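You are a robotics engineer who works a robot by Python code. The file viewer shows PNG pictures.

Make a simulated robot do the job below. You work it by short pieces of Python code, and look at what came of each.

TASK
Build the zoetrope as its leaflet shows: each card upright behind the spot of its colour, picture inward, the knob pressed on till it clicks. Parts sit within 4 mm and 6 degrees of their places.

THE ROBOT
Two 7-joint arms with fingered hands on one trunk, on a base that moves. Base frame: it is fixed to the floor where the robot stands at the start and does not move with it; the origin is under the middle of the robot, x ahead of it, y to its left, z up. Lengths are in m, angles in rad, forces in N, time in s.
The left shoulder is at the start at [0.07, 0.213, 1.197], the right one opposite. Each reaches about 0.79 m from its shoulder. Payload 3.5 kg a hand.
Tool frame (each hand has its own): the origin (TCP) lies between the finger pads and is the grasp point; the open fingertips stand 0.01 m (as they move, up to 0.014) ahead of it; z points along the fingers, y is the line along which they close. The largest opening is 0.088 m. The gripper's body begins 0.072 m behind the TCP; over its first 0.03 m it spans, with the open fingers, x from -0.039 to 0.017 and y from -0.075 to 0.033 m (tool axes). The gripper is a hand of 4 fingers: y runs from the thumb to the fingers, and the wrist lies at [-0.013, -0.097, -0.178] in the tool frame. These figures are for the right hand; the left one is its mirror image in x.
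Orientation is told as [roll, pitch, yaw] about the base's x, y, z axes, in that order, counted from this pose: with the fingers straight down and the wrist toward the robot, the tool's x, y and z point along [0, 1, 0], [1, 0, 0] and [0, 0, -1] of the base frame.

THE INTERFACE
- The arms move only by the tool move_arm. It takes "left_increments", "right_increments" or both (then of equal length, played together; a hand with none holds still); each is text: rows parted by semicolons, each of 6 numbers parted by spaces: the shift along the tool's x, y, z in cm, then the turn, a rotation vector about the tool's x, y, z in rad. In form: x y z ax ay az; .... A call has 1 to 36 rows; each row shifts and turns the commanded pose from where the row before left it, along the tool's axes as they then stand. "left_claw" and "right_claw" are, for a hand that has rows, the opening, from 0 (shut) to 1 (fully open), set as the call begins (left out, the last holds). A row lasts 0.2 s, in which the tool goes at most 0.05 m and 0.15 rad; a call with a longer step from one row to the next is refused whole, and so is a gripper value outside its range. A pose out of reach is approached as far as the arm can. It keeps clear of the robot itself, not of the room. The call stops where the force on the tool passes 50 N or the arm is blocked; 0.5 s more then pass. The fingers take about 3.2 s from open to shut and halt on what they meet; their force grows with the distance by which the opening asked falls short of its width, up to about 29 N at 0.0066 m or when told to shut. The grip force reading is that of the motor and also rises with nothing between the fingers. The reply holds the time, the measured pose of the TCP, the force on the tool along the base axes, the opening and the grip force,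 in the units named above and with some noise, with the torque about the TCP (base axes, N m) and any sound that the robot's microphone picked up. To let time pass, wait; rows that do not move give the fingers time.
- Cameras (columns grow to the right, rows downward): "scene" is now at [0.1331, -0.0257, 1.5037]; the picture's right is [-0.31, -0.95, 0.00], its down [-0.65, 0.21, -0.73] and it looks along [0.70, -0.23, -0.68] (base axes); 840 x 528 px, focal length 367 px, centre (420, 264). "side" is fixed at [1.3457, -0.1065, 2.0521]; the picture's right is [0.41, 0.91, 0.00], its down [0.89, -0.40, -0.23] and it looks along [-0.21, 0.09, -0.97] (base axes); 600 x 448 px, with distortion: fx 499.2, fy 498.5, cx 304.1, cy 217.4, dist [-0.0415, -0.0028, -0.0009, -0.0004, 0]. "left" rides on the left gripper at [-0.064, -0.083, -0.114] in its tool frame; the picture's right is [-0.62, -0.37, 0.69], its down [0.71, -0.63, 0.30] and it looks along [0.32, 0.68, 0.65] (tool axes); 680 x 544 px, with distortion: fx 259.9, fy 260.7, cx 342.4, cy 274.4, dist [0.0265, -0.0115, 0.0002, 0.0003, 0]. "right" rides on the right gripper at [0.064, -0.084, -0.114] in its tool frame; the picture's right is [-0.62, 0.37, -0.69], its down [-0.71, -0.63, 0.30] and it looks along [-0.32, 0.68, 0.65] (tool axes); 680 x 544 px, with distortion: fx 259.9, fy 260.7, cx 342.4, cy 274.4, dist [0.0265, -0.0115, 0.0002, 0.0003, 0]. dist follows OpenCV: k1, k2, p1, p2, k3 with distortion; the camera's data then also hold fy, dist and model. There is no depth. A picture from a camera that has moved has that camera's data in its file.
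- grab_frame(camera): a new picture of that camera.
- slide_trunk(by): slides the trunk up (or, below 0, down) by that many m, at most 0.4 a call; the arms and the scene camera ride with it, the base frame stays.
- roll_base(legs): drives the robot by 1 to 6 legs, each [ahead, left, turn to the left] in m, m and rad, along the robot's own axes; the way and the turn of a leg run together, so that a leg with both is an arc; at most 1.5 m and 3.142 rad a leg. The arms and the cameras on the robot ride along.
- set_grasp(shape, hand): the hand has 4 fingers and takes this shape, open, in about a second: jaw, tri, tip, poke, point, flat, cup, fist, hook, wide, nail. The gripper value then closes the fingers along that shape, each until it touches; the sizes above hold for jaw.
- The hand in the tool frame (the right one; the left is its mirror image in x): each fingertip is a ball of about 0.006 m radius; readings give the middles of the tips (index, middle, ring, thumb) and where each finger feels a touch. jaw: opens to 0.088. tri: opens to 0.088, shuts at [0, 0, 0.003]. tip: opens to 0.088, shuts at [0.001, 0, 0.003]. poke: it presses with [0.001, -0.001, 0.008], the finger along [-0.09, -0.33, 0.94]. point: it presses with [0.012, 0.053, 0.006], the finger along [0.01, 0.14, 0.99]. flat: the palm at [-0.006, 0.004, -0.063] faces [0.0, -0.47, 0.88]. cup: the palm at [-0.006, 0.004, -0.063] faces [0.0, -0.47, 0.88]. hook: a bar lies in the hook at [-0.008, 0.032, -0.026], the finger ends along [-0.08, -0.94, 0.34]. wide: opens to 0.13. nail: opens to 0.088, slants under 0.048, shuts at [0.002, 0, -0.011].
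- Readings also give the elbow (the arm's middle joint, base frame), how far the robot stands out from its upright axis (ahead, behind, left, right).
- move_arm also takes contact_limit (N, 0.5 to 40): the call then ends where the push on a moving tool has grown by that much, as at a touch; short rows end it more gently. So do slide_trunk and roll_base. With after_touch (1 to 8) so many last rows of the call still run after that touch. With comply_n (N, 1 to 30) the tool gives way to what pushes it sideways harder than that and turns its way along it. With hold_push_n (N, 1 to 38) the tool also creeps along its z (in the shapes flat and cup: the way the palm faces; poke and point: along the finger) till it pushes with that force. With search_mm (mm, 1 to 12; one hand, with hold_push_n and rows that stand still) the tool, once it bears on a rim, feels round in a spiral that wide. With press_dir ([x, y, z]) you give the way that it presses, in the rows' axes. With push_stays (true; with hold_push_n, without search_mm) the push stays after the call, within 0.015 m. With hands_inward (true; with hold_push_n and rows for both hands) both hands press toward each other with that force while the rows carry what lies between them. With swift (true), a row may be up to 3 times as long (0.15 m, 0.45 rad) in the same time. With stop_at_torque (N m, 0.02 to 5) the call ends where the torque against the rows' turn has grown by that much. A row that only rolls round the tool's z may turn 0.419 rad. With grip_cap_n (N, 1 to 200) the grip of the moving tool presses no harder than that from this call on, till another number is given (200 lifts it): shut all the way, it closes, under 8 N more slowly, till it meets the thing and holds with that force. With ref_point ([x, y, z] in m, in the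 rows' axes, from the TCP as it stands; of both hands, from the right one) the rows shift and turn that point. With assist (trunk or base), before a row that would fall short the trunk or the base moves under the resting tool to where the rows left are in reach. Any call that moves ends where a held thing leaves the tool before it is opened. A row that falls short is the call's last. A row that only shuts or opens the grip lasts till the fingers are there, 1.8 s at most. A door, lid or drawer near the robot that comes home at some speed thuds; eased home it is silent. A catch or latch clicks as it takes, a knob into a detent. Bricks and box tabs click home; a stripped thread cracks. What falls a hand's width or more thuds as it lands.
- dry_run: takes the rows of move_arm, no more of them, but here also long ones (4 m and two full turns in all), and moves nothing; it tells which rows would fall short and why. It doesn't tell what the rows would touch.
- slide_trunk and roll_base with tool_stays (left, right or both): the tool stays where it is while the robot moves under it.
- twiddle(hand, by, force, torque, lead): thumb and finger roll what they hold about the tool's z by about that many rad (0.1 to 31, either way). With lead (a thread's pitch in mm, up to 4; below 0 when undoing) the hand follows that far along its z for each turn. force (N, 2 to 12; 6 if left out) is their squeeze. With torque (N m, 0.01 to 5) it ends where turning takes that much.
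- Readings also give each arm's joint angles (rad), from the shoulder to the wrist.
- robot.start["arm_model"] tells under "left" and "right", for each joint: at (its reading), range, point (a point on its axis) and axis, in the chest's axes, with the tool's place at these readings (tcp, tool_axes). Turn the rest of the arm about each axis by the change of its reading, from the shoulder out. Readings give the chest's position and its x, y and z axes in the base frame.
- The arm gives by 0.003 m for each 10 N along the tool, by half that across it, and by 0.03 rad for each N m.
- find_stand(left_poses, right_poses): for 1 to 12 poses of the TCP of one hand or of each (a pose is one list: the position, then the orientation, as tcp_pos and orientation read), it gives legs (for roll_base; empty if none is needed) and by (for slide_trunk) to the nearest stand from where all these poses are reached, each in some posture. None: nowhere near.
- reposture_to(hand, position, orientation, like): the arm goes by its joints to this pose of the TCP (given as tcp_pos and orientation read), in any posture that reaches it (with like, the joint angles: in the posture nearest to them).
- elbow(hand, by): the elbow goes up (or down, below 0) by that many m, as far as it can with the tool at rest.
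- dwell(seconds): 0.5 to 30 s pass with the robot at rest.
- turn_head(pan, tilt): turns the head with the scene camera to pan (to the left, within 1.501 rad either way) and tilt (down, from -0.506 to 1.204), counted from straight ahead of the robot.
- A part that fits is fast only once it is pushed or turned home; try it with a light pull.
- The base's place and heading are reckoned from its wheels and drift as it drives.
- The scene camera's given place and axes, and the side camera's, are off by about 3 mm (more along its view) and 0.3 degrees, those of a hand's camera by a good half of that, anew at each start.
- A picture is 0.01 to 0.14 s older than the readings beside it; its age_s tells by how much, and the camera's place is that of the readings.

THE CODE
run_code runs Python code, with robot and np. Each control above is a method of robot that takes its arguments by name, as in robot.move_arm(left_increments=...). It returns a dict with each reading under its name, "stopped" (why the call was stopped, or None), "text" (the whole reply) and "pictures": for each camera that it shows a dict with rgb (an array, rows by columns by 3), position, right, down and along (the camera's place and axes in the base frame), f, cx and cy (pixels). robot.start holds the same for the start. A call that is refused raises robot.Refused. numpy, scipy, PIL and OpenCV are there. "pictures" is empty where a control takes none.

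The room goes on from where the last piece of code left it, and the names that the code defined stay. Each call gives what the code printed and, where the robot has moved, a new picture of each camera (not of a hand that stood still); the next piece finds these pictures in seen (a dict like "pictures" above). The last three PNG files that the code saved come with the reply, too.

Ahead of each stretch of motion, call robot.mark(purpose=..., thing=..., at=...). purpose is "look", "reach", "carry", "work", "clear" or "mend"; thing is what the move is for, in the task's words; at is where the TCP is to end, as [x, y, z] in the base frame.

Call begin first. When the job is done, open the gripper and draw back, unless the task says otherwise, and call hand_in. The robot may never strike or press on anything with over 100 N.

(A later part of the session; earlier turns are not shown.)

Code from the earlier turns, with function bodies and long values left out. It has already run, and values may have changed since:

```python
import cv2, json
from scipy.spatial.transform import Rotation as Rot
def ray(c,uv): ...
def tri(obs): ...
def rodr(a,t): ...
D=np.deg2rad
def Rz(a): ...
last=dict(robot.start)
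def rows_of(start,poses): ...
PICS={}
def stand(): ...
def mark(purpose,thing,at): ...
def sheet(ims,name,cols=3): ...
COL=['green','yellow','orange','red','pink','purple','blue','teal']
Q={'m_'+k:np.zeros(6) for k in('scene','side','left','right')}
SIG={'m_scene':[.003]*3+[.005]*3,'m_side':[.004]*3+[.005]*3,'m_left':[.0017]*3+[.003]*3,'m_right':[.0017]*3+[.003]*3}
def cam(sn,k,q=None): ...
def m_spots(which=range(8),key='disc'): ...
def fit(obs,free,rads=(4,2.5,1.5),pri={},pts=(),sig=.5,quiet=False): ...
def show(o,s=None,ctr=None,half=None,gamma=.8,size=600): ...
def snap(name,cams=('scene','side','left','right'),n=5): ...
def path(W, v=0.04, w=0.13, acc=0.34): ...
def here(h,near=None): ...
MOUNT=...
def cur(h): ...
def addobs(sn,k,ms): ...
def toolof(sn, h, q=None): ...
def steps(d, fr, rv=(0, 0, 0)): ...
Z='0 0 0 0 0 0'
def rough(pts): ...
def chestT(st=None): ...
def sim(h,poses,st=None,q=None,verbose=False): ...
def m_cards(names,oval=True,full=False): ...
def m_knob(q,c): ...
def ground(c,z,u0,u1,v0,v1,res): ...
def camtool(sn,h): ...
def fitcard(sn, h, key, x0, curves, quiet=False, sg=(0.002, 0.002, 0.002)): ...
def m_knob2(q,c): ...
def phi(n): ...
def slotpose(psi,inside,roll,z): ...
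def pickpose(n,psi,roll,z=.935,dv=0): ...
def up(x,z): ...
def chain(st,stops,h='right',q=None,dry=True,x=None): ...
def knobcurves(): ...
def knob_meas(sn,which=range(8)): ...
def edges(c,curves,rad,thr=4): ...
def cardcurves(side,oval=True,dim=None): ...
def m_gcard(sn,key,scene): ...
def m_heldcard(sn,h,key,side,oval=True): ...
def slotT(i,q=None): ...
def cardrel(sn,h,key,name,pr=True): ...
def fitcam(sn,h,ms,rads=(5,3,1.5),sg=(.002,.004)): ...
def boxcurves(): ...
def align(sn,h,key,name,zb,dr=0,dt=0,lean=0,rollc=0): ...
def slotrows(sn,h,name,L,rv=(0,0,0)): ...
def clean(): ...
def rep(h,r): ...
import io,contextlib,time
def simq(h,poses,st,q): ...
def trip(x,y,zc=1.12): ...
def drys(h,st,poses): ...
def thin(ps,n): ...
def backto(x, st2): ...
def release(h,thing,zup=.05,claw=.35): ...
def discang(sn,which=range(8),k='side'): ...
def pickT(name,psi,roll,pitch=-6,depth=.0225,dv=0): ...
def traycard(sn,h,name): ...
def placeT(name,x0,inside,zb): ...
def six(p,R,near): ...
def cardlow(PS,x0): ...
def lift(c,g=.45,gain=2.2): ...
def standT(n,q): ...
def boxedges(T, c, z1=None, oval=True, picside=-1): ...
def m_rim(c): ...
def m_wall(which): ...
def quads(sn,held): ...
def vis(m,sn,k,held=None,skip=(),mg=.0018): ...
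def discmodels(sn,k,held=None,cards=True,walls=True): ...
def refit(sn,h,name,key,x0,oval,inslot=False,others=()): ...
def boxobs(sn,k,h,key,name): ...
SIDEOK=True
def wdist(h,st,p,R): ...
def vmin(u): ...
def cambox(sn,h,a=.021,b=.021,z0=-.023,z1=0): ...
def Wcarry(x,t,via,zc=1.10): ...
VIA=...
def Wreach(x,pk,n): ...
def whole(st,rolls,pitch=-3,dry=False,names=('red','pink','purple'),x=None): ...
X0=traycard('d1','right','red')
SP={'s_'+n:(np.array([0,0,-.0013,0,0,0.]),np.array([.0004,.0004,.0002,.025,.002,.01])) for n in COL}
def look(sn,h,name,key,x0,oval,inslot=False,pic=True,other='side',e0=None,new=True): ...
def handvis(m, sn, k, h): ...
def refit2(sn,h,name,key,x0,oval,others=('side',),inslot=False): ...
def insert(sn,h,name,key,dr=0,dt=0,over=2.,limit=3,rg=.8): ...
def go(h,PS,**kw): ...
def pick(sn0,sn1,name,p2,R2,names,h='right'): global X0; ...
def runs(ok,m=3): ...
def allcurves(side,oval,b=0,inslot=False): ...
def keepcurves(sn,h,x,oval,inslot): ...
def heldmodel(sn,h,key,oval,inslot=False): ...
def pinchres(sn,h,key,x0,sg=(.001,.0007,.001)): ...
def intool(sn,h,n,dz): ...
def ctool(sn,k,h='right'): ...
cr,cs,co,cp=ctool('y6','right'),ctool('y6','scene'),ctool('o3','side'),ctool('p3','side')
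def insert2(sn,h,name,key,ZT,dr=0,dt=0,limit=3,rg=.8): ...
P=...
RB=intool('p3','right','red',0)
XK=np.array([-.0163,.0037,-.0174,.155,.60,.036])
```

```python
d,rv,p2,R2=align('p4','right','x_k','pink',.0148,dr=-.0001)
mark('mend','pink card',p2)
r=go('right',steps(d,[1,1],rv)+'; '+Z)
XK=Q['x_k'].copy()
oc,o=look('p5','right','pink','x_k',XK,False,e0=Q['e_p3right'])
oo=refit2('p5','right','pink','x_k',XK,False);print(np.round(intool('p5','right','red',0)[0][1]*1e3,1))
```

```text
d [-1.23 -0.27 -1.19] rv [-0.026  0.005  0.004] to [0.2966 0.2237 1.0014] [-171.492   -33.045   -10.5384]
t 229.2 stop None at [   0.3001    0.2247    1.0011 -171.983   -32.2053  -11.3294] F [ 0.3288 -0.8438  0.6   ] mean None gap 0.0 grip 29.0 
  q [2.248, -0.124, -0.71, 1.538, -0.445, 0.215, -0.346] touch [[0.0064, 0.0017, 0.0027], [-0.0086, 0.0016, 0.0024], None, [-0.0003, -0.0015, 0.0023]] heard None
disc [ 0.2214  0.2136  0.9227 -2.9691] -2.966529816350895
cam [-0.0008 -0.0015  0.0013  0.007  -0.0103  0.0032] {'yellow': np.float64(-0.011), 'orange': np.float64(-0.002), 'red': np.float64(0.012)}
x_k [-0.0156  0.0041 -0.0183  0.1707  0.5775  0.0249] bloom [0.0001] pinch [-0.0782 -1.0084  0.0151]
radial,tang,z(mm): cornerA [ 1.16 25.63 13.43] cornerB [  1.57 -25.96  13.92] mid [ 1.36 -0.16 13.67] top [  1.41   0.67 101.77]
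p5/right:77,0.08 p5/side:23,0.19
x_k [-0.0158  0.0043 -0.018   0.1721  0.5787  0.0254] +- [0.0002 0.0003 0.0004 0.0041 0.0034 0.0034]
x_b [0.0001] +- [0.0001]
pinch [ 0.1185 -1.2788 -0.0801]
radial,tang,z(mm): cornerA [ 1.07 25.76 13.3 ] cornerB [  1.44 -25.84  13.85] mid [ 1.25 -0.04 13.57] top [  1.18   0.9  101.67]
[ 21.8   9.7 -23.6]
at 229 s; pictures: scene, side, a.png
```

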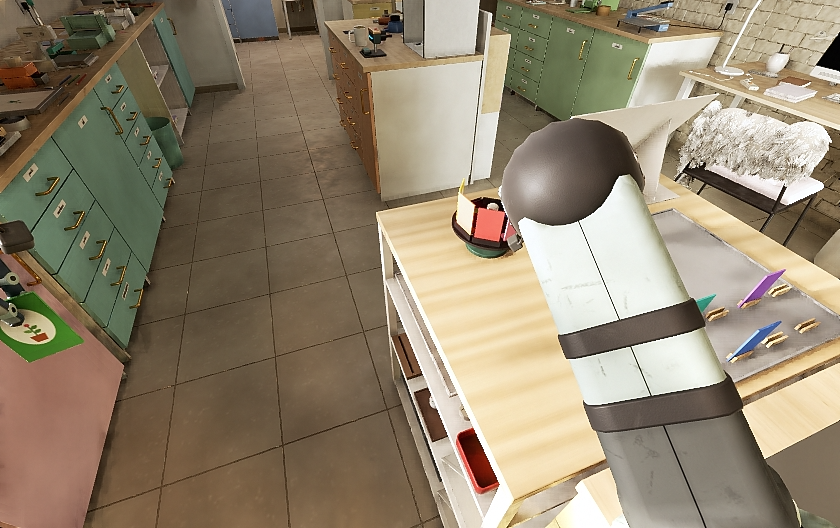

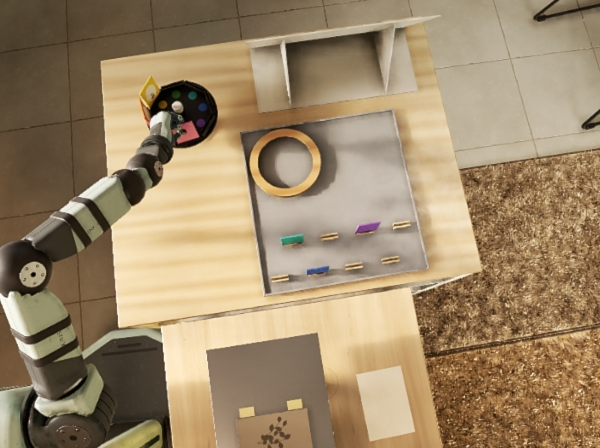

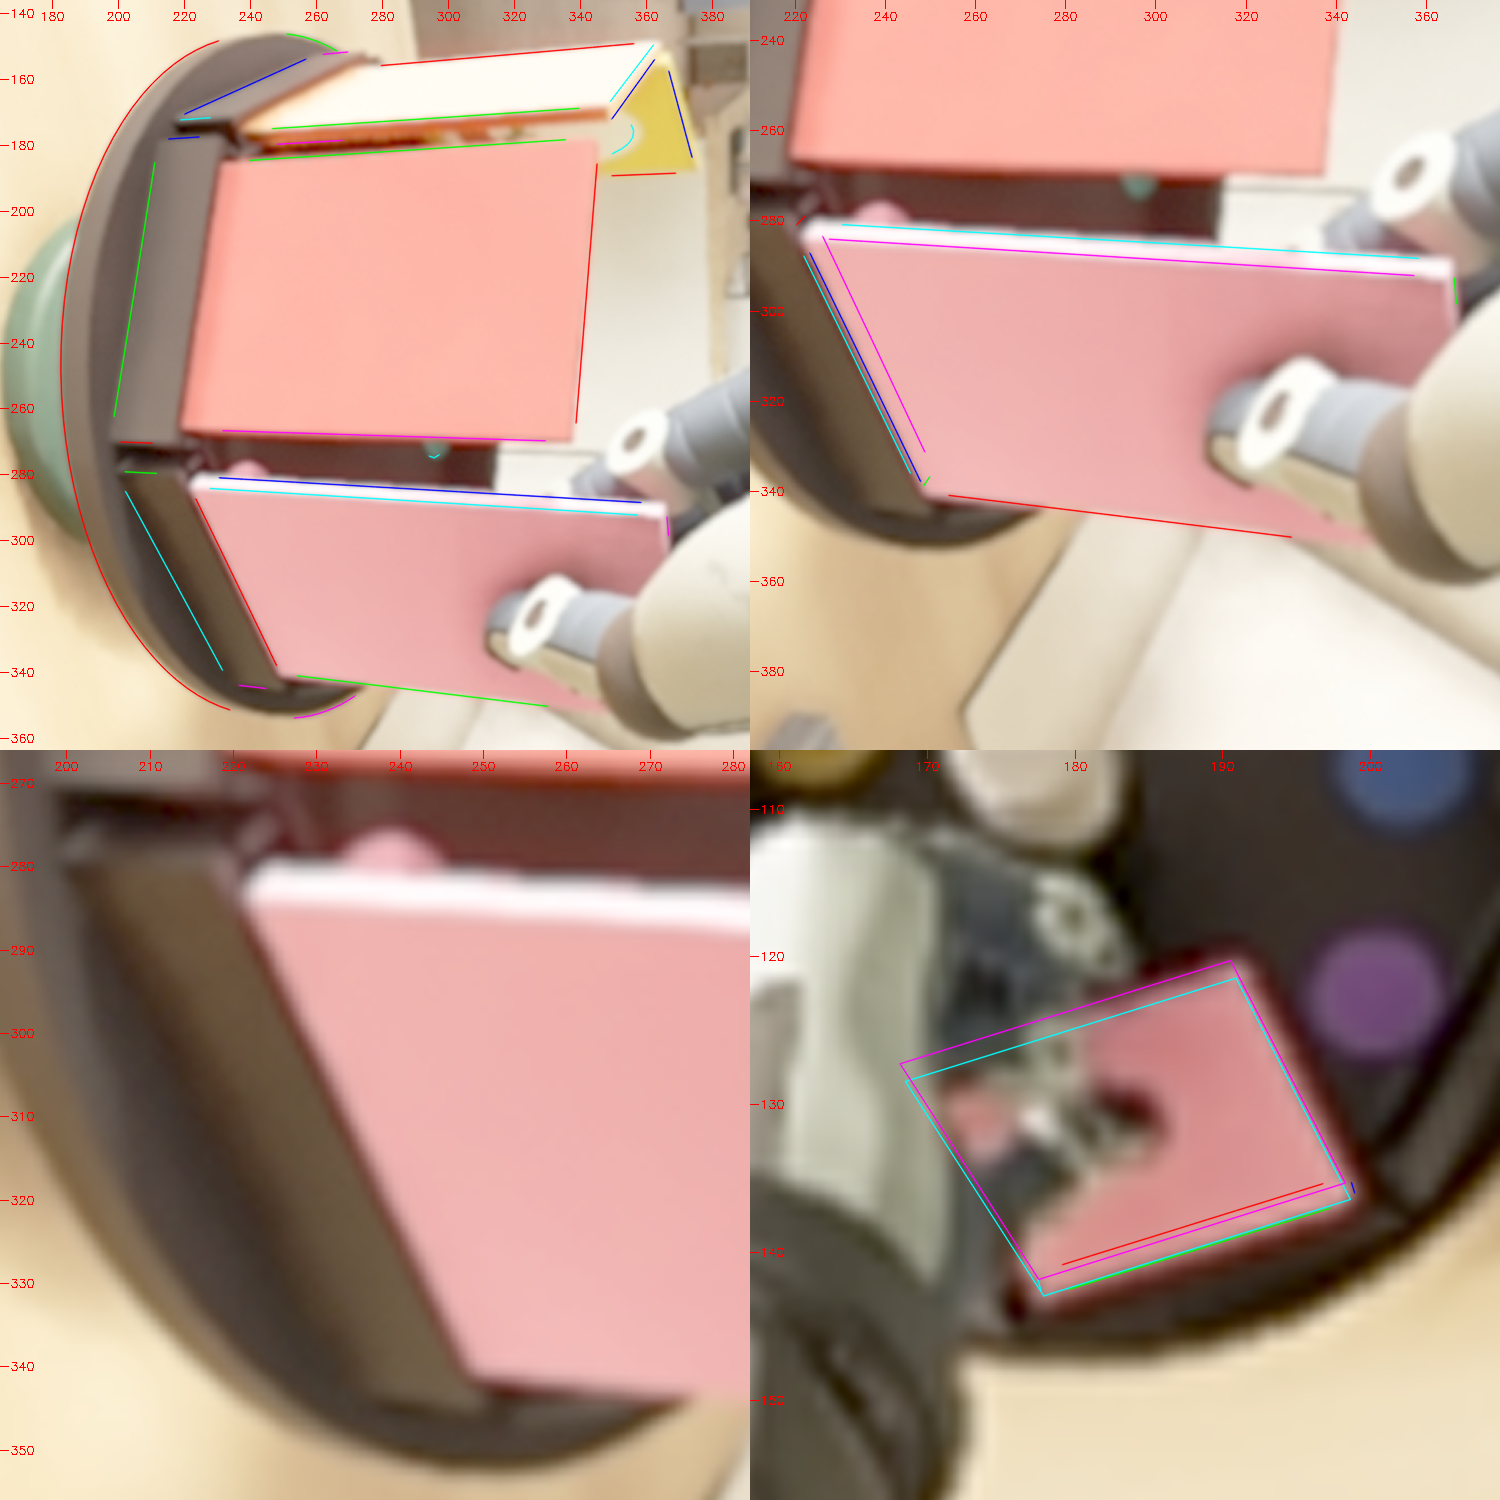

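```python
r=go('right',slotrows('p5','right','pink',[[-.6,0,.5],[-.9,0,0],[0,0,0]]))
oc,o=look('p6','right','pink','x_k',XK,False,e0=Q['e_p3right'])
oo=refit2('p6','right','pink','x_k',XK,False);print(np.round(intool('p6','right','red',0)[0][1]*1e3,1))
```

```text
t 229.8 stop None at [   0.2958    0.2251    0.9996 -171.9471  -32.2114  -11.2621] F [-0.2256  0.4573  0.2   ] mean None gap 0.0 grip 29.2 
  q [2.244, -0.12, -0.709, 1.525, -0.442, 0.206, -0.34] touch [[0.0071, 0.0008, 0.0029], [-0.0084, 0.0016, 0.0022], None, [0.0002, -0.002, 0.003]] heard None
disc [ 0.2216  0.2136  0.9227 -2.9784] -2.969074955485493
cam [-0.0012 -0.0001 -0.002   0.0022  0.0009  0.0006] {'yellow': np.float64(0.023), 'orange': np.float64(-0.003), 'red': np.float64(0.001)}
x_k [-0.0166  0.0037 -0.0182  0.1674  0.6198  0.0251] bloom [0.0001] pinch [-0.3225 -0.5551  0.4625]
radial,tang,z(mm): cornerA [-1.18 23.46 11.79] cornerB [ -0.19 -28.05  14.64] mid [-0.68 -2.3  13.21] top [  0.48   2.6  101.17]
p6/right:74,0.09 p6/side:22,0.13
x_k [-0.0167  0.0041 -0.0175  0.1677  0.6196  0.0267] +- [0.0004 0.0004 0.0004 0.0058 0.006  0.0054]
x_b [0.0001] +- [0.0001]
pinch [ 0.1531 -1.2199  0.0486]
radial,tang,z(mm): cornerA [-1.63 23.9  11.35] cornerB [ -0.72 -27.61  14.21] mid [-1.17 -1.85 12.78] top [  0.01   3.04 100.74]
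[ 21.7   9.9 -24.7]
at 230 s; pictures: scene, side, a.png
```

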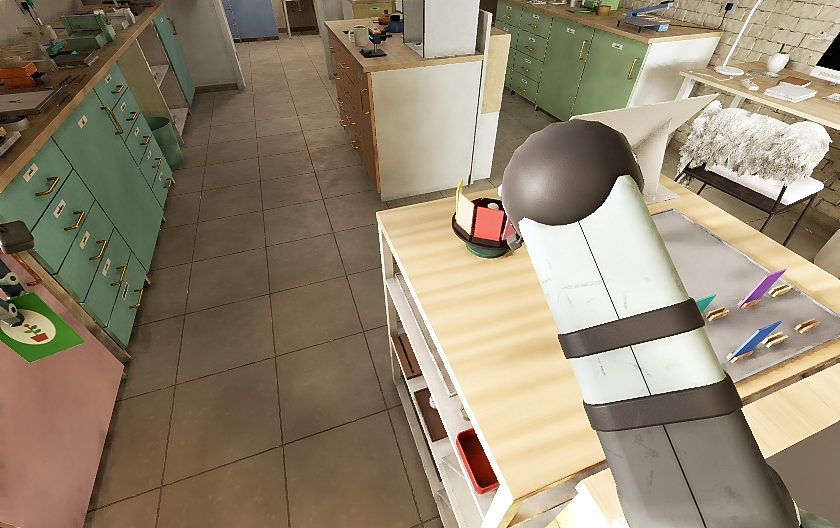

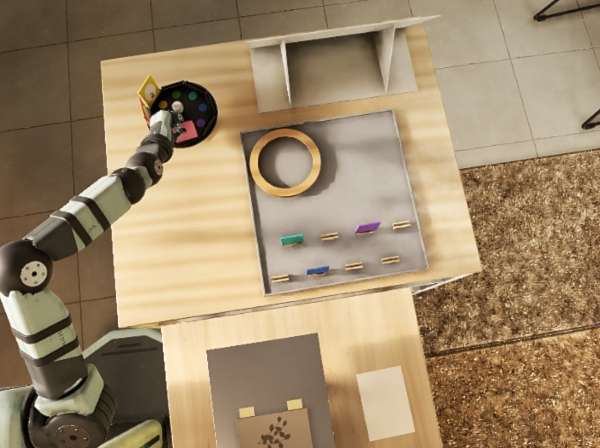

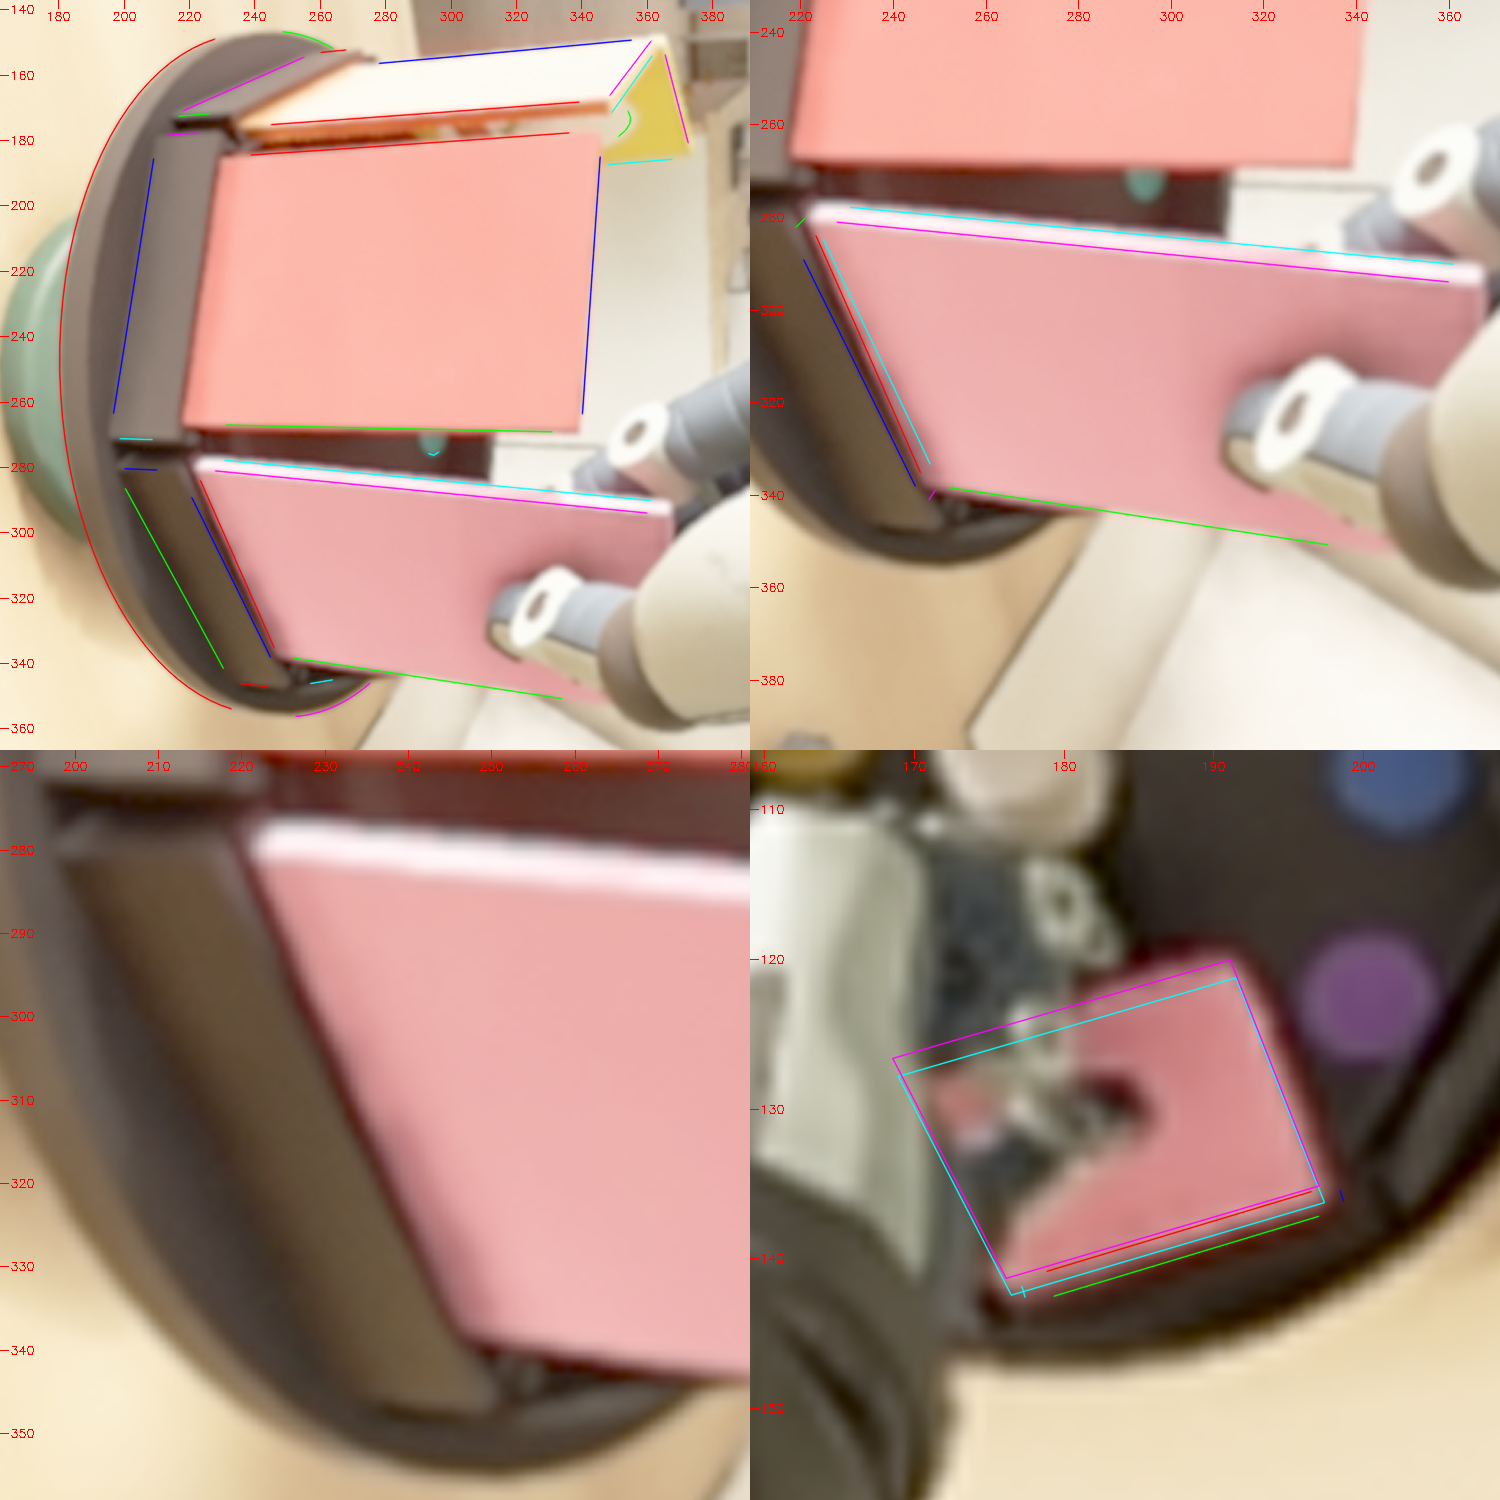

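```python
mark('carry','pink card',here('right')[:3]-[0,0,.01])
r=go('right',slotrows('p6','right','pink',[[.4,1.2,0],[.3,1.1,0],[0,0,-.8],[0,0,-1.2],[0,0,-1.5],[0,-.1,-2],[0,-.1,-2],[0,-.1,-1.5],[0,0,-1],[0,0,0],[0,0,0]]),contact_limit=3)
XK=Q['x_k'].copy();snap('p7',('scene','side','right'))
def look2(sn,h,name,key,x0,oval,e0,inslot=True):
    # as look, but starting from the last pose in the fingers
    global fitcard
    f=fitcard;Q[key]=x0.copy();fitcard=lambda *a,**k:None
    try: oc,o=look(sn,h,name,key,x0,oval,inslot=inslot,e0=e0,new=False)
    finally: fitcard=f
    return oc,o
oc,o=look2('p7','right','pink','x_k',XK,False,Q['e_p6right']);print(np.round(intool('p7','right','red',0)[0][1]*1e3,1))
```

```text
t 232.3 stop None at [   0.2971    0.2287    0.9914 -171.9471  -32.2114  -11.2621] F [ 0.0774 -0.2898 -0.6   ] mean [-0.1849  0.0334  0.11  ] gap 0.0 grip 28.3 
  q [2.227, -0.113, -0.703, 1.527, -0.435, 0.229, -0.344] touch [[0.0071, 0.0012, 0.0029], [-0.0081, 0.0014, 0.0021], None, [0.0, -0.0019, 0.0027]] heard None
disc [ 0.2215  0.2135  0.9227 -2.9768] -2.978448412180536
cam [ 0.0001 -0.0012 -0.0009  0.0029 -0.0027 -0.0007] {'yellow': np.float64(0.03), 'orange': np.float64(-0.002), 'red': np.float64(-0.016)}
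x_k [-0.0163  0.0037 -0.0179  0.1709  0.6329  0.0189] bloom [0.0001] pinch [-0.8621 -0.6124 -0.0002]
radial,tang,z(mm): cornerA [-0.1  23.89  1.37] cornerB [  1.07 -27.57   4.95] mid [ 0.49 -1.84  3.16] top [ 0.76  4.29 91.04]
[ 17.1  12.8 -32.9]
at 232 s; pictures: scene, right, side, a.png
```

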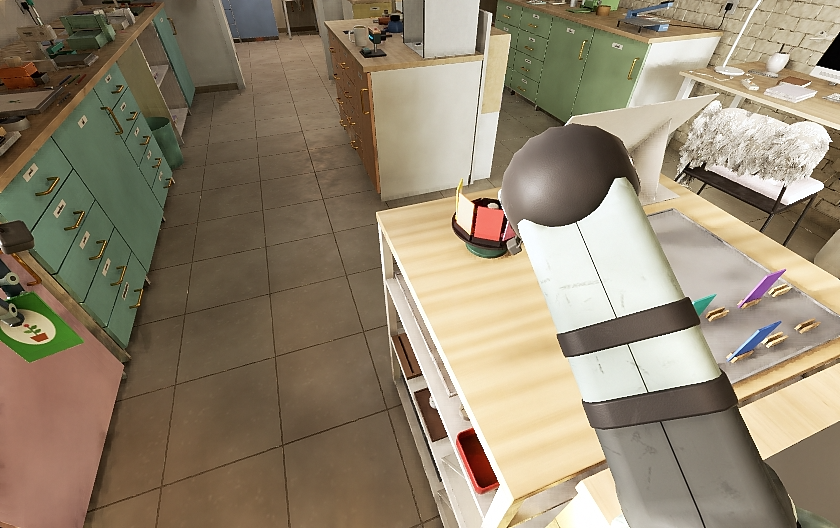

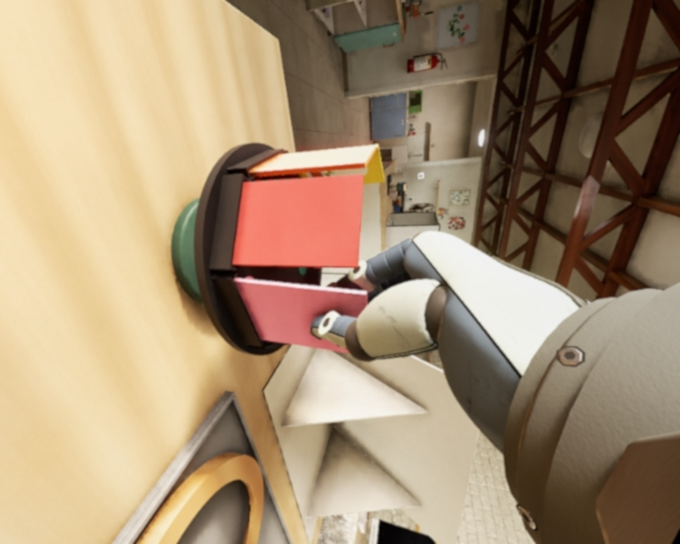

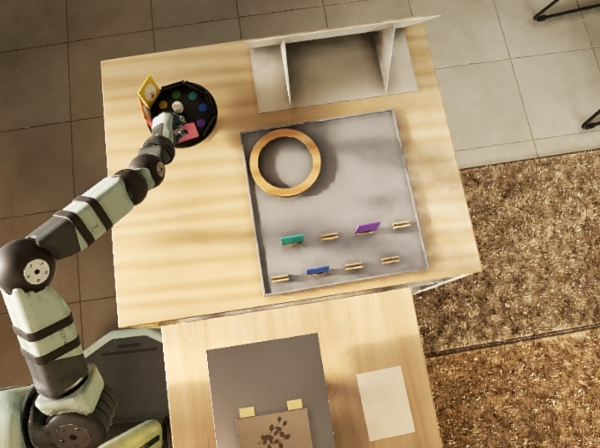

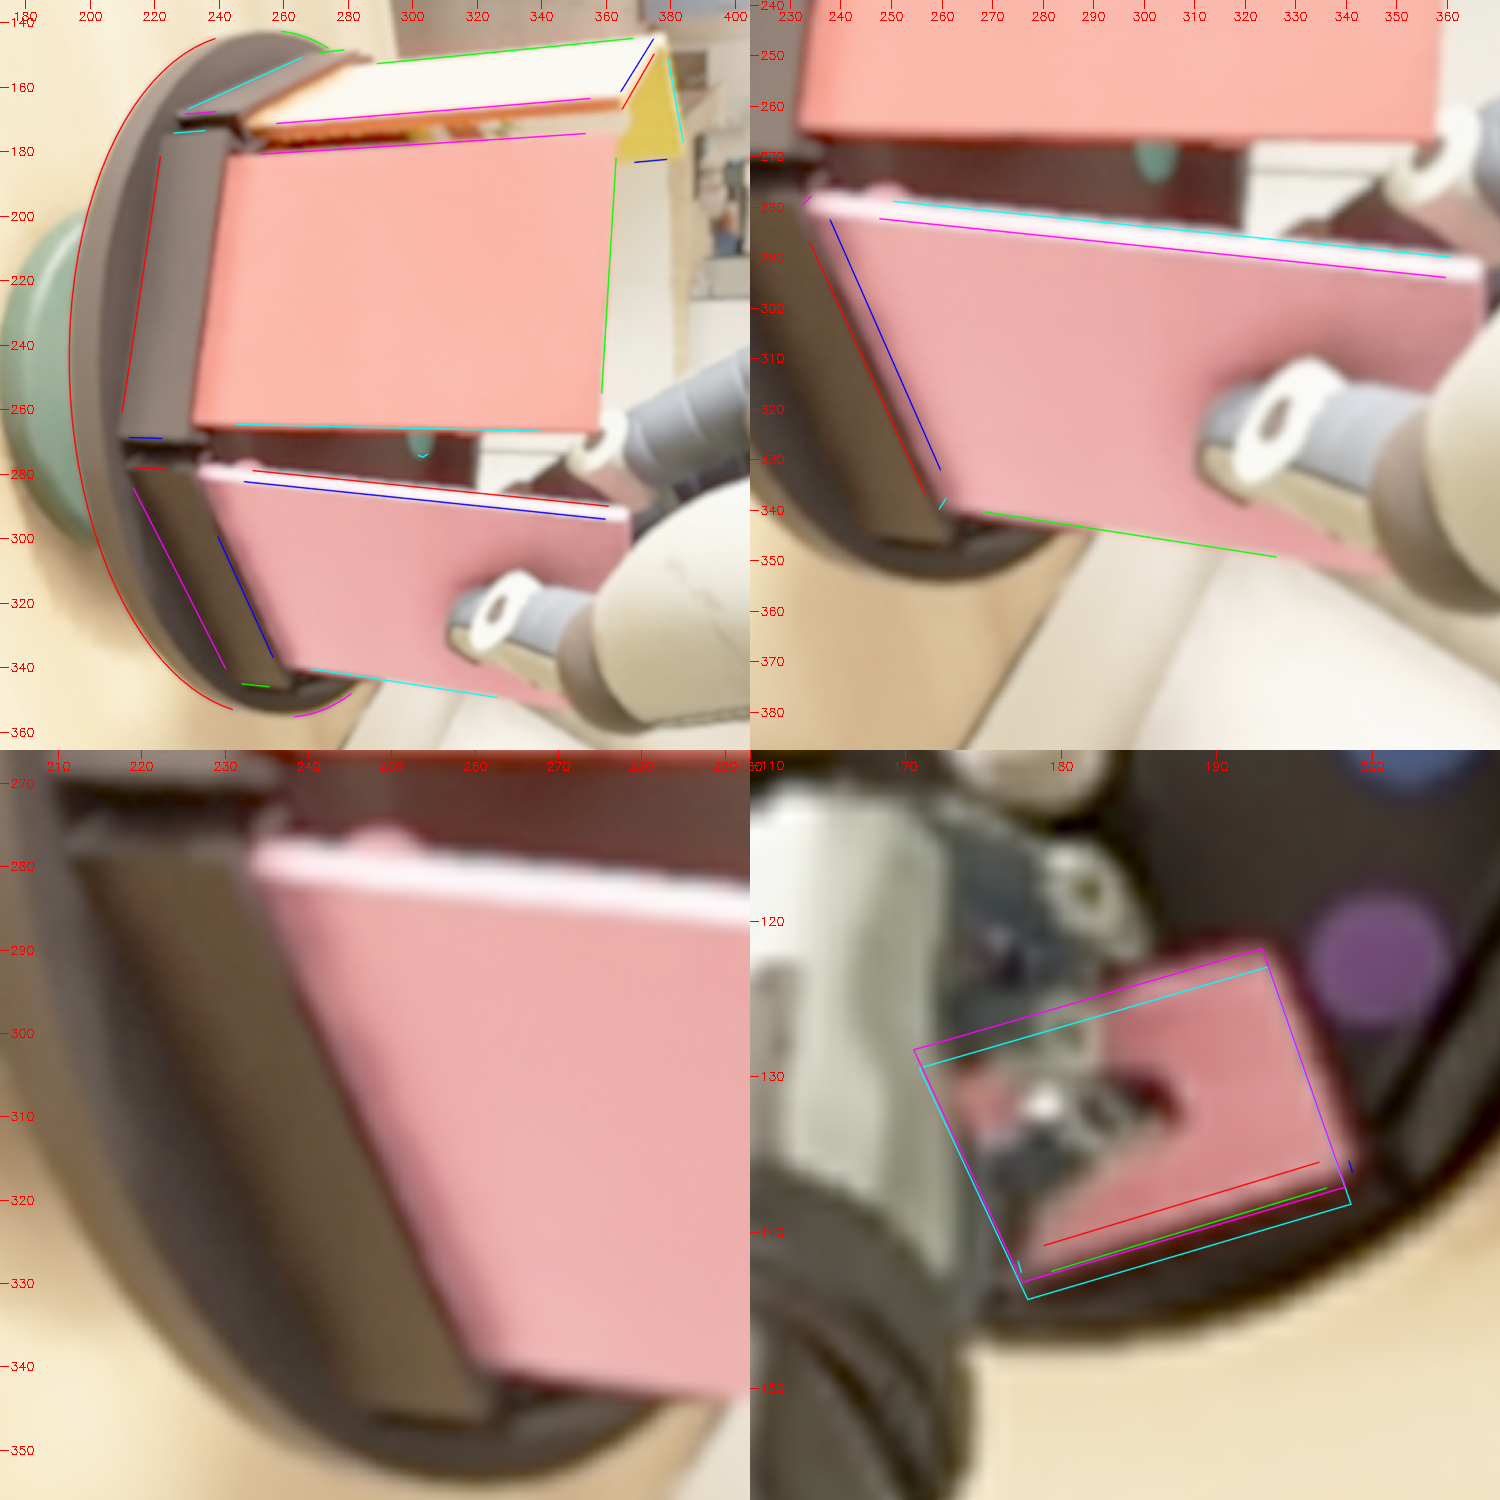

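```python
release('right','pink card',zup=.05)
PLACED=['yellow','orange','red','pink'];Q['s_pink']=np.array([0,0,-.0013,0,0,0])
def survey(sn,h=None,e0=None,new=True,cams=('side',),loose=None):
    if new: snap(sn,('scene','side')+((h,) if h else()))
    d0=Q['dp'].copy();os_=(sn,'side',[vis(m_spots(range(8),'dp'),sn,'side')])
    if SIDEOK: fit([os_],['dp'],rads=(2,1.5),pri={'dp':(d0,np.array([.0003,.0003,.00005,.05]))},quiet=True);print('disc',Q['dp'],d0[3]);Q['dp'][:3]=d0[:3]
    fr=[];ob=[]
    for k in cams+((h,) if h else()):
        if k!='side':
            Q['e_'+sn+k]=np.zeros(6) if (e0 is None or k!=h) else np.array(e0,float);oc=addobs(sn,k,discmodels(sn,k,cards=False));SIG['e_'+sn+k]=[.002]*3+[.003,.003,.004 if SIDEOK else .02];fit([oc],['e_'+sn+k],rads=(6,4,3) if k==h else(3,2),quiet=True);fr.append('e_'+sn+k)
        ob.append((sn,k,discmodels(sn,k)))
    ks=['s_'+n for n in PLACED];pr={k:SP[k] for k in ks}
    for n in(PLACED[-1:] if loose is None else loose): pr['s_'+n]=(SP['s_'+n][0],np.array([.0006,.001,.002,.04,.03,.02]))
    fit(ob,fr+ks,rads=(3,2,1.5),pri=pr,quiet=True)
    for k in fr+ks: print(k,Q[k])
    sheet([show(o,gamma=.6,size=750) for o in ob],'a.png',2);return ob
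ob=survey('p8','right',Q['e_p7right'])
```

```text
t 235.4 stop None at [   0.297     0.2275    1.0401 -171.9471  -32.2114  -11.2621] F [-0.1032  0.3865 -0.4   ] mean None gap 0.0307 grip 0.1 
  q [2.314, -0.119, -0.731, 1.501, -0.476, 0.117, -0.347] touch None heard None
disc [ 0.2216  0.2136  0.9227 -2.972 ] -2.976833280955033
e_p8right [-0.0009  0.0002 -0.0005 -0.0025 -0.0063  0.0009]
s_yellow [-0.0002 -0.0011 -0.001   0.0316  0.0012  0.0004]
s_orange [-0.0009 -0.0002 -0.0014 -0.0059  0.0006 -0.0089]
s_red [-0.0002 -0.0003 -0.0011 -0.0216  0.001   0.0037]
s_pink [-0.0006 -0.0004 -0.0015 -0.0197 -0.0099  0.0024]
at 235 s; pictures: scene, right, side, a.png
```

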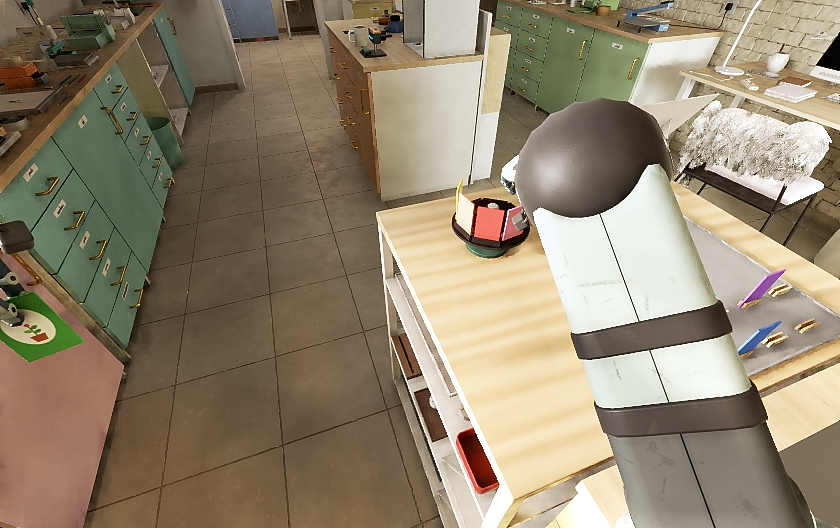

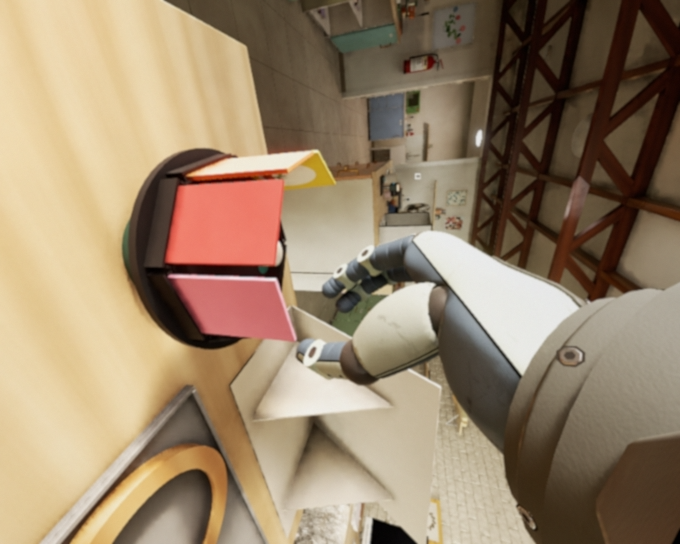

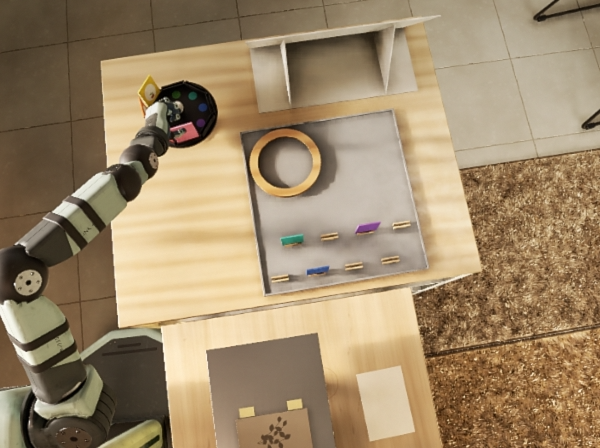

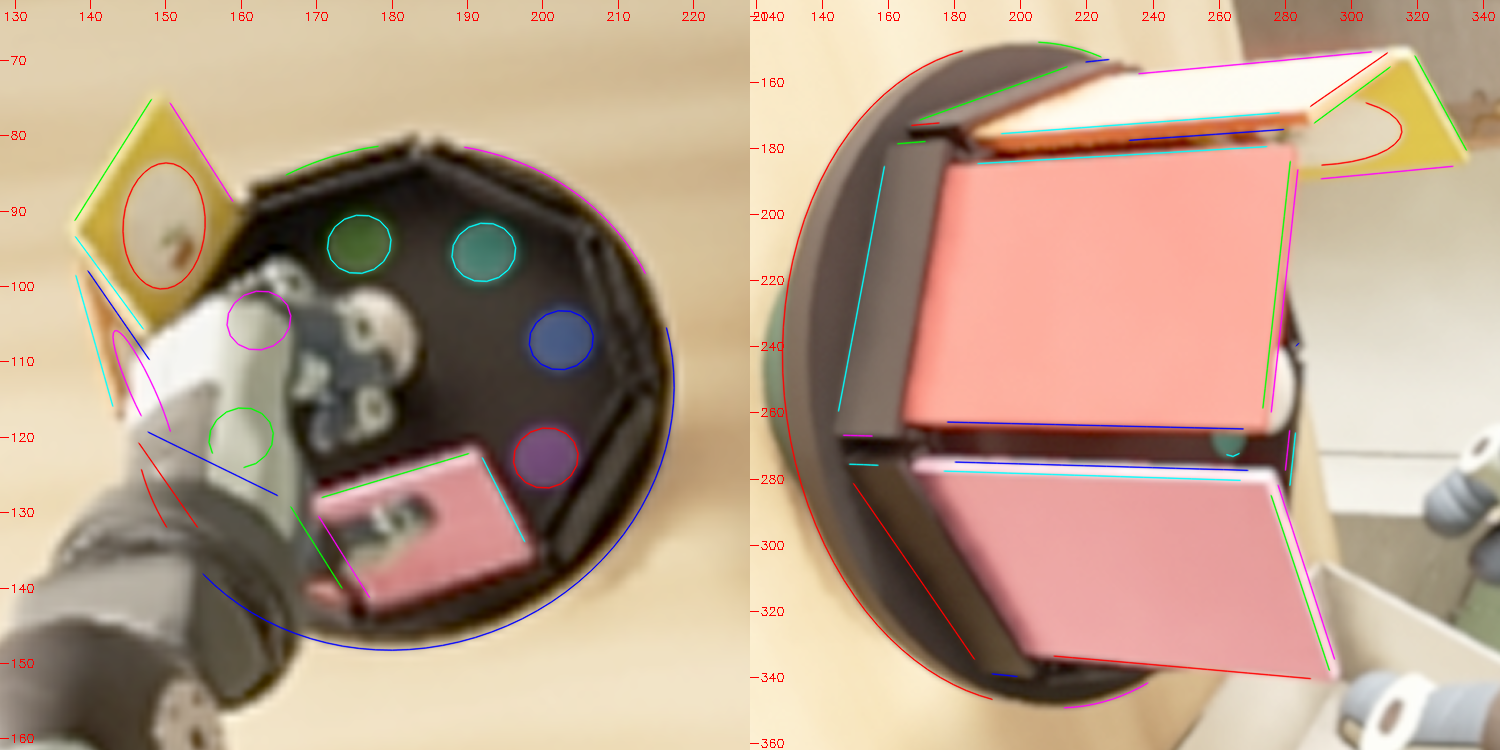

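```python
def x0of(name,p2,R2):
    c=Q['c_'+name];s=np.sign(R2[0,1]);Rk=Rz(D(1.05))@np.c_[[0,s,0],[s,0,0],[0,0,-1.]];return np.r_[R2.T@([c[0],c[1],.9514]-p2),Rot.from_matrix(R2.T@Rk).as_rotvec()]
def pivot(x0,a):
    Pn=np.array([0,-.001,.002]);Ra=rodr([1.,0,0],a);return np.r_[Pn+Ra@(x0[:3]-Pn),Rot.from_matrix(Ra@cv2.Rodrigues(x0[3:].copy())[0]).as_rotvec()]
x=here('right',188)
for roll,pitch,dv in((-28,-4,.0),(-30,-5,.001),(-31,-5,.002)):
    p2,R2=pickT('purple',180,roll,pitch,depth=.0185,dv=dv);pk=six(p2,R2,180);hv=six(p2-R2[:,2]*.052,R2,180);hv[0]=pk[0]+.0005
    x0=pivot(x0of('purple',p2,R2),.07);pt,Rt=placeT('purple',x0,False,-.0013);t=six(pt,Rt,200);p,R=standT('pink',Q)
    print('pink corner in tool',np.round((boxcurves()[0][1]@R.T+p-pt)@Rt*1e3,1),t)
    P1=path([x,up(x,1.10),hv+[-.01,-.09,.12,0,0,0],hv],v=.045,w=.14)+[(p2,R2)];P2=path(Wcarry(pk,t,VIA['purple'],zc=1.085),.045,.14)
    q=sim('right',P1);q=sim('right',P2,q=q);print(drys('right',stand(),thin(P1,17)+thin(P2,19)))
```

```text
pink corner in tool [ 19.5   8.2 -27.7] [  0.2648   0.2726   0.9929 234.7158 -28.      -8.0107]
rows 15 err 0.0002 margin 0.29 wd 0.566 leaflet [0.618 0.41  0.348 0.207 0.207] q [ 2.19  1.17 -0.71  0.56 -0.75 -0.41 -0.85] elbow [0.789 0.3   1.159]
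rows 16 err 0.0002 margin 0.25 wd 0.580 leaflet [0.503 0.288 0.219 0.156 0.156] q [ 1.77  0.68  0.4   0.35 -0.58 -0.97 -1.33] elbow [0.642 0.202 1.141]
every row is in reach
pink corner in tool [ 19.3   8.9 -28.6] [  0.2641   0.2731   0.9929 234.7158 -30.      -9.0107]
rows 15 err 0.0002 margin 0.29 wd 0.561 leaflet [0.617 0.41  0.348 0.207 0.207] q [ 2.22  1.14 -0.78  0.62 -0.76 -0.32 -0.87] elbow [0.787 0.298 1.166]
rows 16 err 0.0002 margin 0.28 wd 0.576 leaflet [0.504 0.291 0.223 0.155 0.155] q [ 1.77  0.69  0.35  0.37 -0.67 -0.91 -1.29] elbow [0.645 0.206 1.14 ]
every row is in reach
pink corner in tool [ 19.6   9.1 -29.5] [  0.2633   0.2737   0.9929 234.7158 -31.      -9.0107]
rows 15 err 0.0002 margin 0.29 wd 0.560 leaflet [0.615 0.41  0.348 0.207 0.207] q [ 2.22  1.13 -0.81  0.65 -0.76 -0.28 -0.88] elbow [0.785 0.297 1.17 ]
rows 16 err 0.0002 margin 0.29 wd 0.575 leaflet [0.504 0.292 0.224 0.154 0.154] q [ 1.78  0.69  0.31  0.37 -0.7  -0.88 -1.27] elbow [0.645 0.206 1.141]
every row is in reach
at 235 s; pictures: scene, side
```

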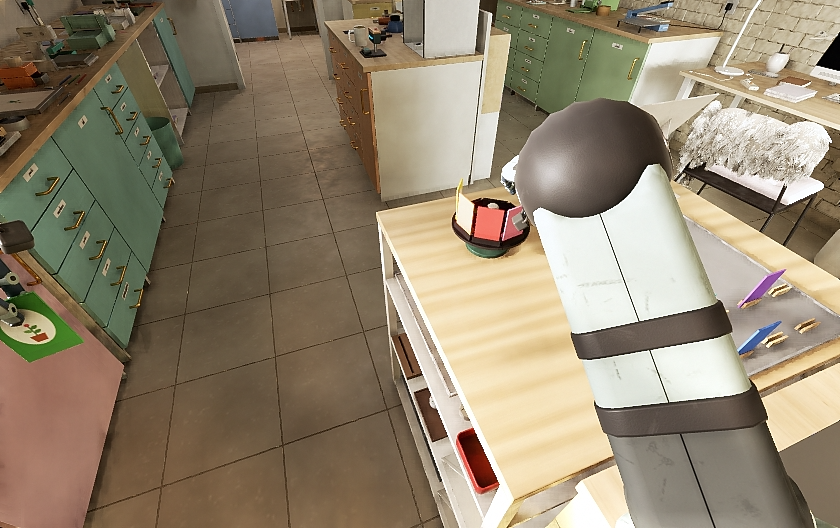

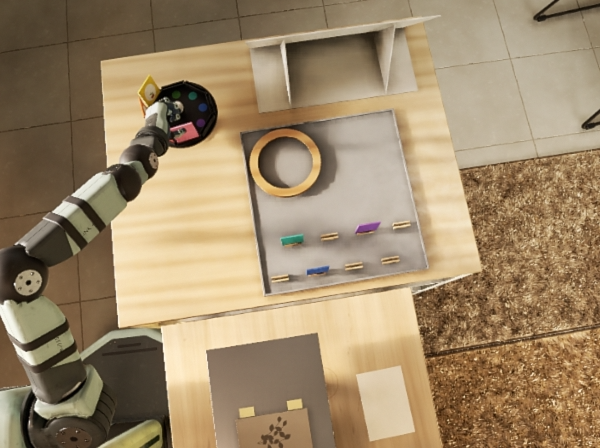

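```python
p2,R2=pickT('purple',180,-28,-4,depth=.018,dv=.0005);pk=six(p2,R2,180);hv=six(p2-R2[:,2]*.052,R2,180);hv[0]=pk[0]+.0005
P1=path([x,up(x,1.10),hv+[-.01,-.09,.12,0,0,0],hv],v=.045,w=.14)
print(min((p+R@MOUNT['right'][0])[2] for p,R in P1+[(p2,R2)]))
mark('reach','purple card',p2);r=go('right',P1)
snap('u0',('scene','side','right'))
o2=fitcam('u0','right',[m_cards(['teal','purple'],oval=False)],rads=(4,3,1.5),sg=(.002,.003))
print(toolof('u0','right')[0]);sheet([show(o2,size=750)],'a.png')
```

```text
1.0008689497104155
t 239.4 stop None at [   0.5663    0.5908    0.9814 -178.8492  -27.8503   -3.8239] F [0.0061 1.1402 0.1   ] mean None gap 0.0307 grip 0.1 
  q [2.471, 0.955, -1.059, 0.885, -0.803, -0.288, -0.834] touch None heard None
u0/right:26,0.06
e_u0right [ 0.0004 -0.0006  0.0019  0.0005 -0.0001  0.0011] +- [0.0004 0.0004 0.0003 0.0018 0.0027 0.0018]
[0.5665 0.5898 0.9834]
at 239 s; pictures: scene, right, side, a.png
```

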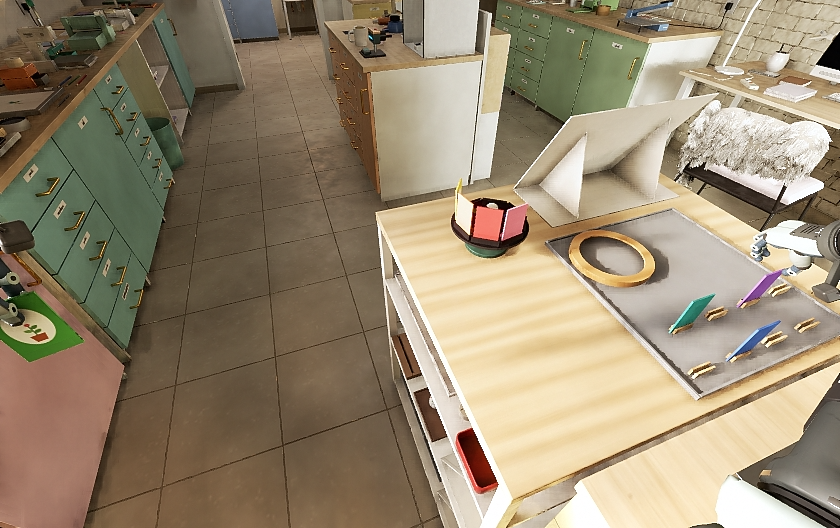

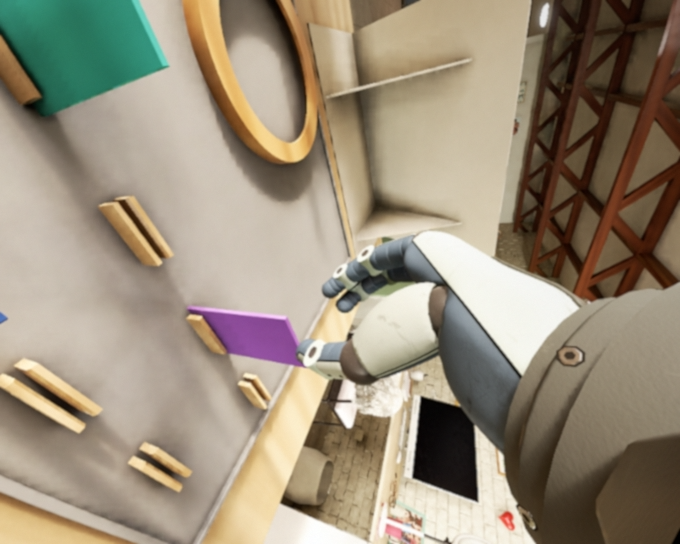

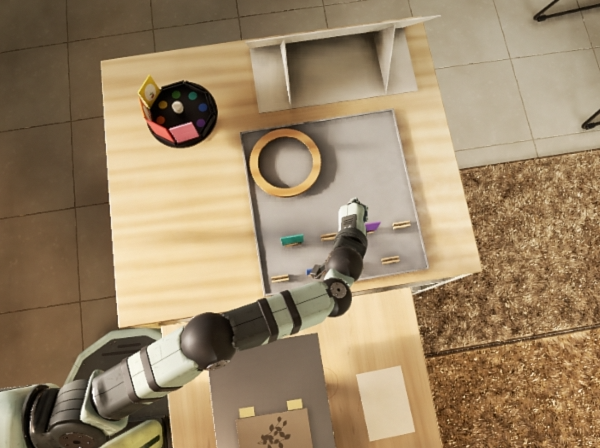

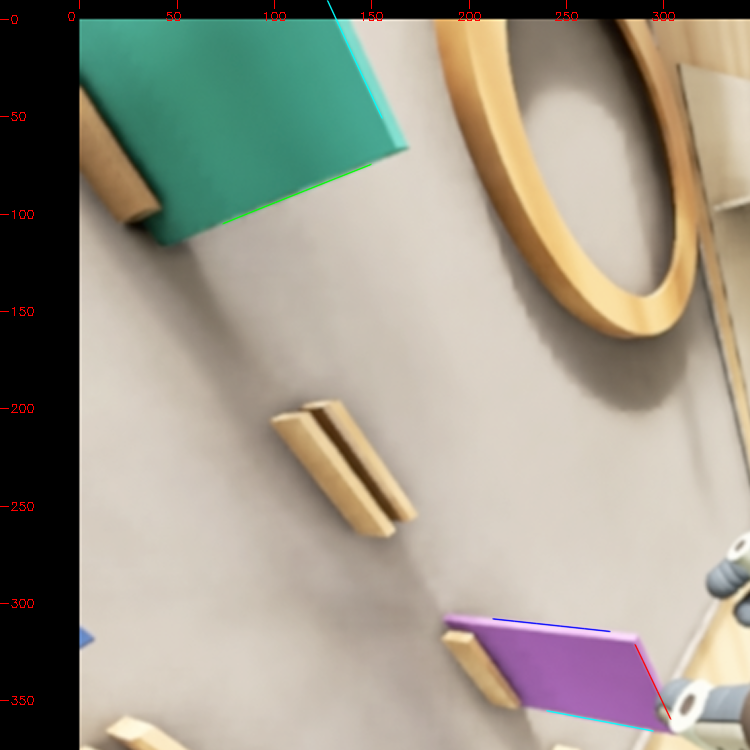

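```python
Q['e_u0right']=np.array([0,0,-.0015,0,0,0.])
o2=fitcam('u0','right',[m_cards(['teal','purple'],oval=False,full=True)],rads=(2.5,2,1.5),sg=(.002,.003));print(toolof('u0','right')[0])
assert Q['e_u0right'][2]<.0005
pick('u0','u1','purple',p2,R2,['teal','purple'])
```

```text
u0/right:41,0.09
e_u0right [ 0.0004 -0.0005 -0.0012 -0.0007 -0.0003  0.0006] +- [0.0004 0.0004 0.0003 0.0016 0.0025 0.0018]
[0.5666 0.5899 0.9802]
t 240.8 stop None at [   0.5668    0.6165    0.937  -178.9882  -27.7305   -4.014 ] F [-0.1351 -0.6571  0.2   ] mean None gap 0.0307 grip 0.0 
  q [2.243, 1.154, -0.756, 0.604, -0.745, -0.396, -0.866] touch None heard None
u1/right:24,0.19
e_u1right [ 0.0011 -0.0003 -0.     -0.0006 -0.0003  0.001 ] +- [0.0005 0.0005 0.0003 0.0026 0.0028 0.0029]
left [-0.4  1.9  1. ] [ 0.0001 -0.0042  0.001 ] X0 [-0.0084  0.0011 -0.0131  0.0682  0.4843  0.0182]
t 242.5 stop None at [   0.567     0.6164    0.9365 -179.0578  -27.8409   -4.1477] F [-0.3733 -0.9277 -1.    ] mean [-0.0439  0.1642  0.02  ] gap 0.0001 grip 29.0 
  q [2.243, 1.154, -0.756, 0.604, -0.747, -0.394, -0.867] touch [[0.0078, -0.0014, 0.0039], [-0.0075, -0.0008, 0.002], None, [0.0009, -0.003, 0.0017]] heard None
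[[0.0088, 0.0025, 0.0038], [-0.0073, 0.0037, 0.0022], [-0.0217, -0.0057, -0.0475], [-0.0003, -0.0068, 0.0019]]
at 242 s; pictures: scene, right, side, a.png
```

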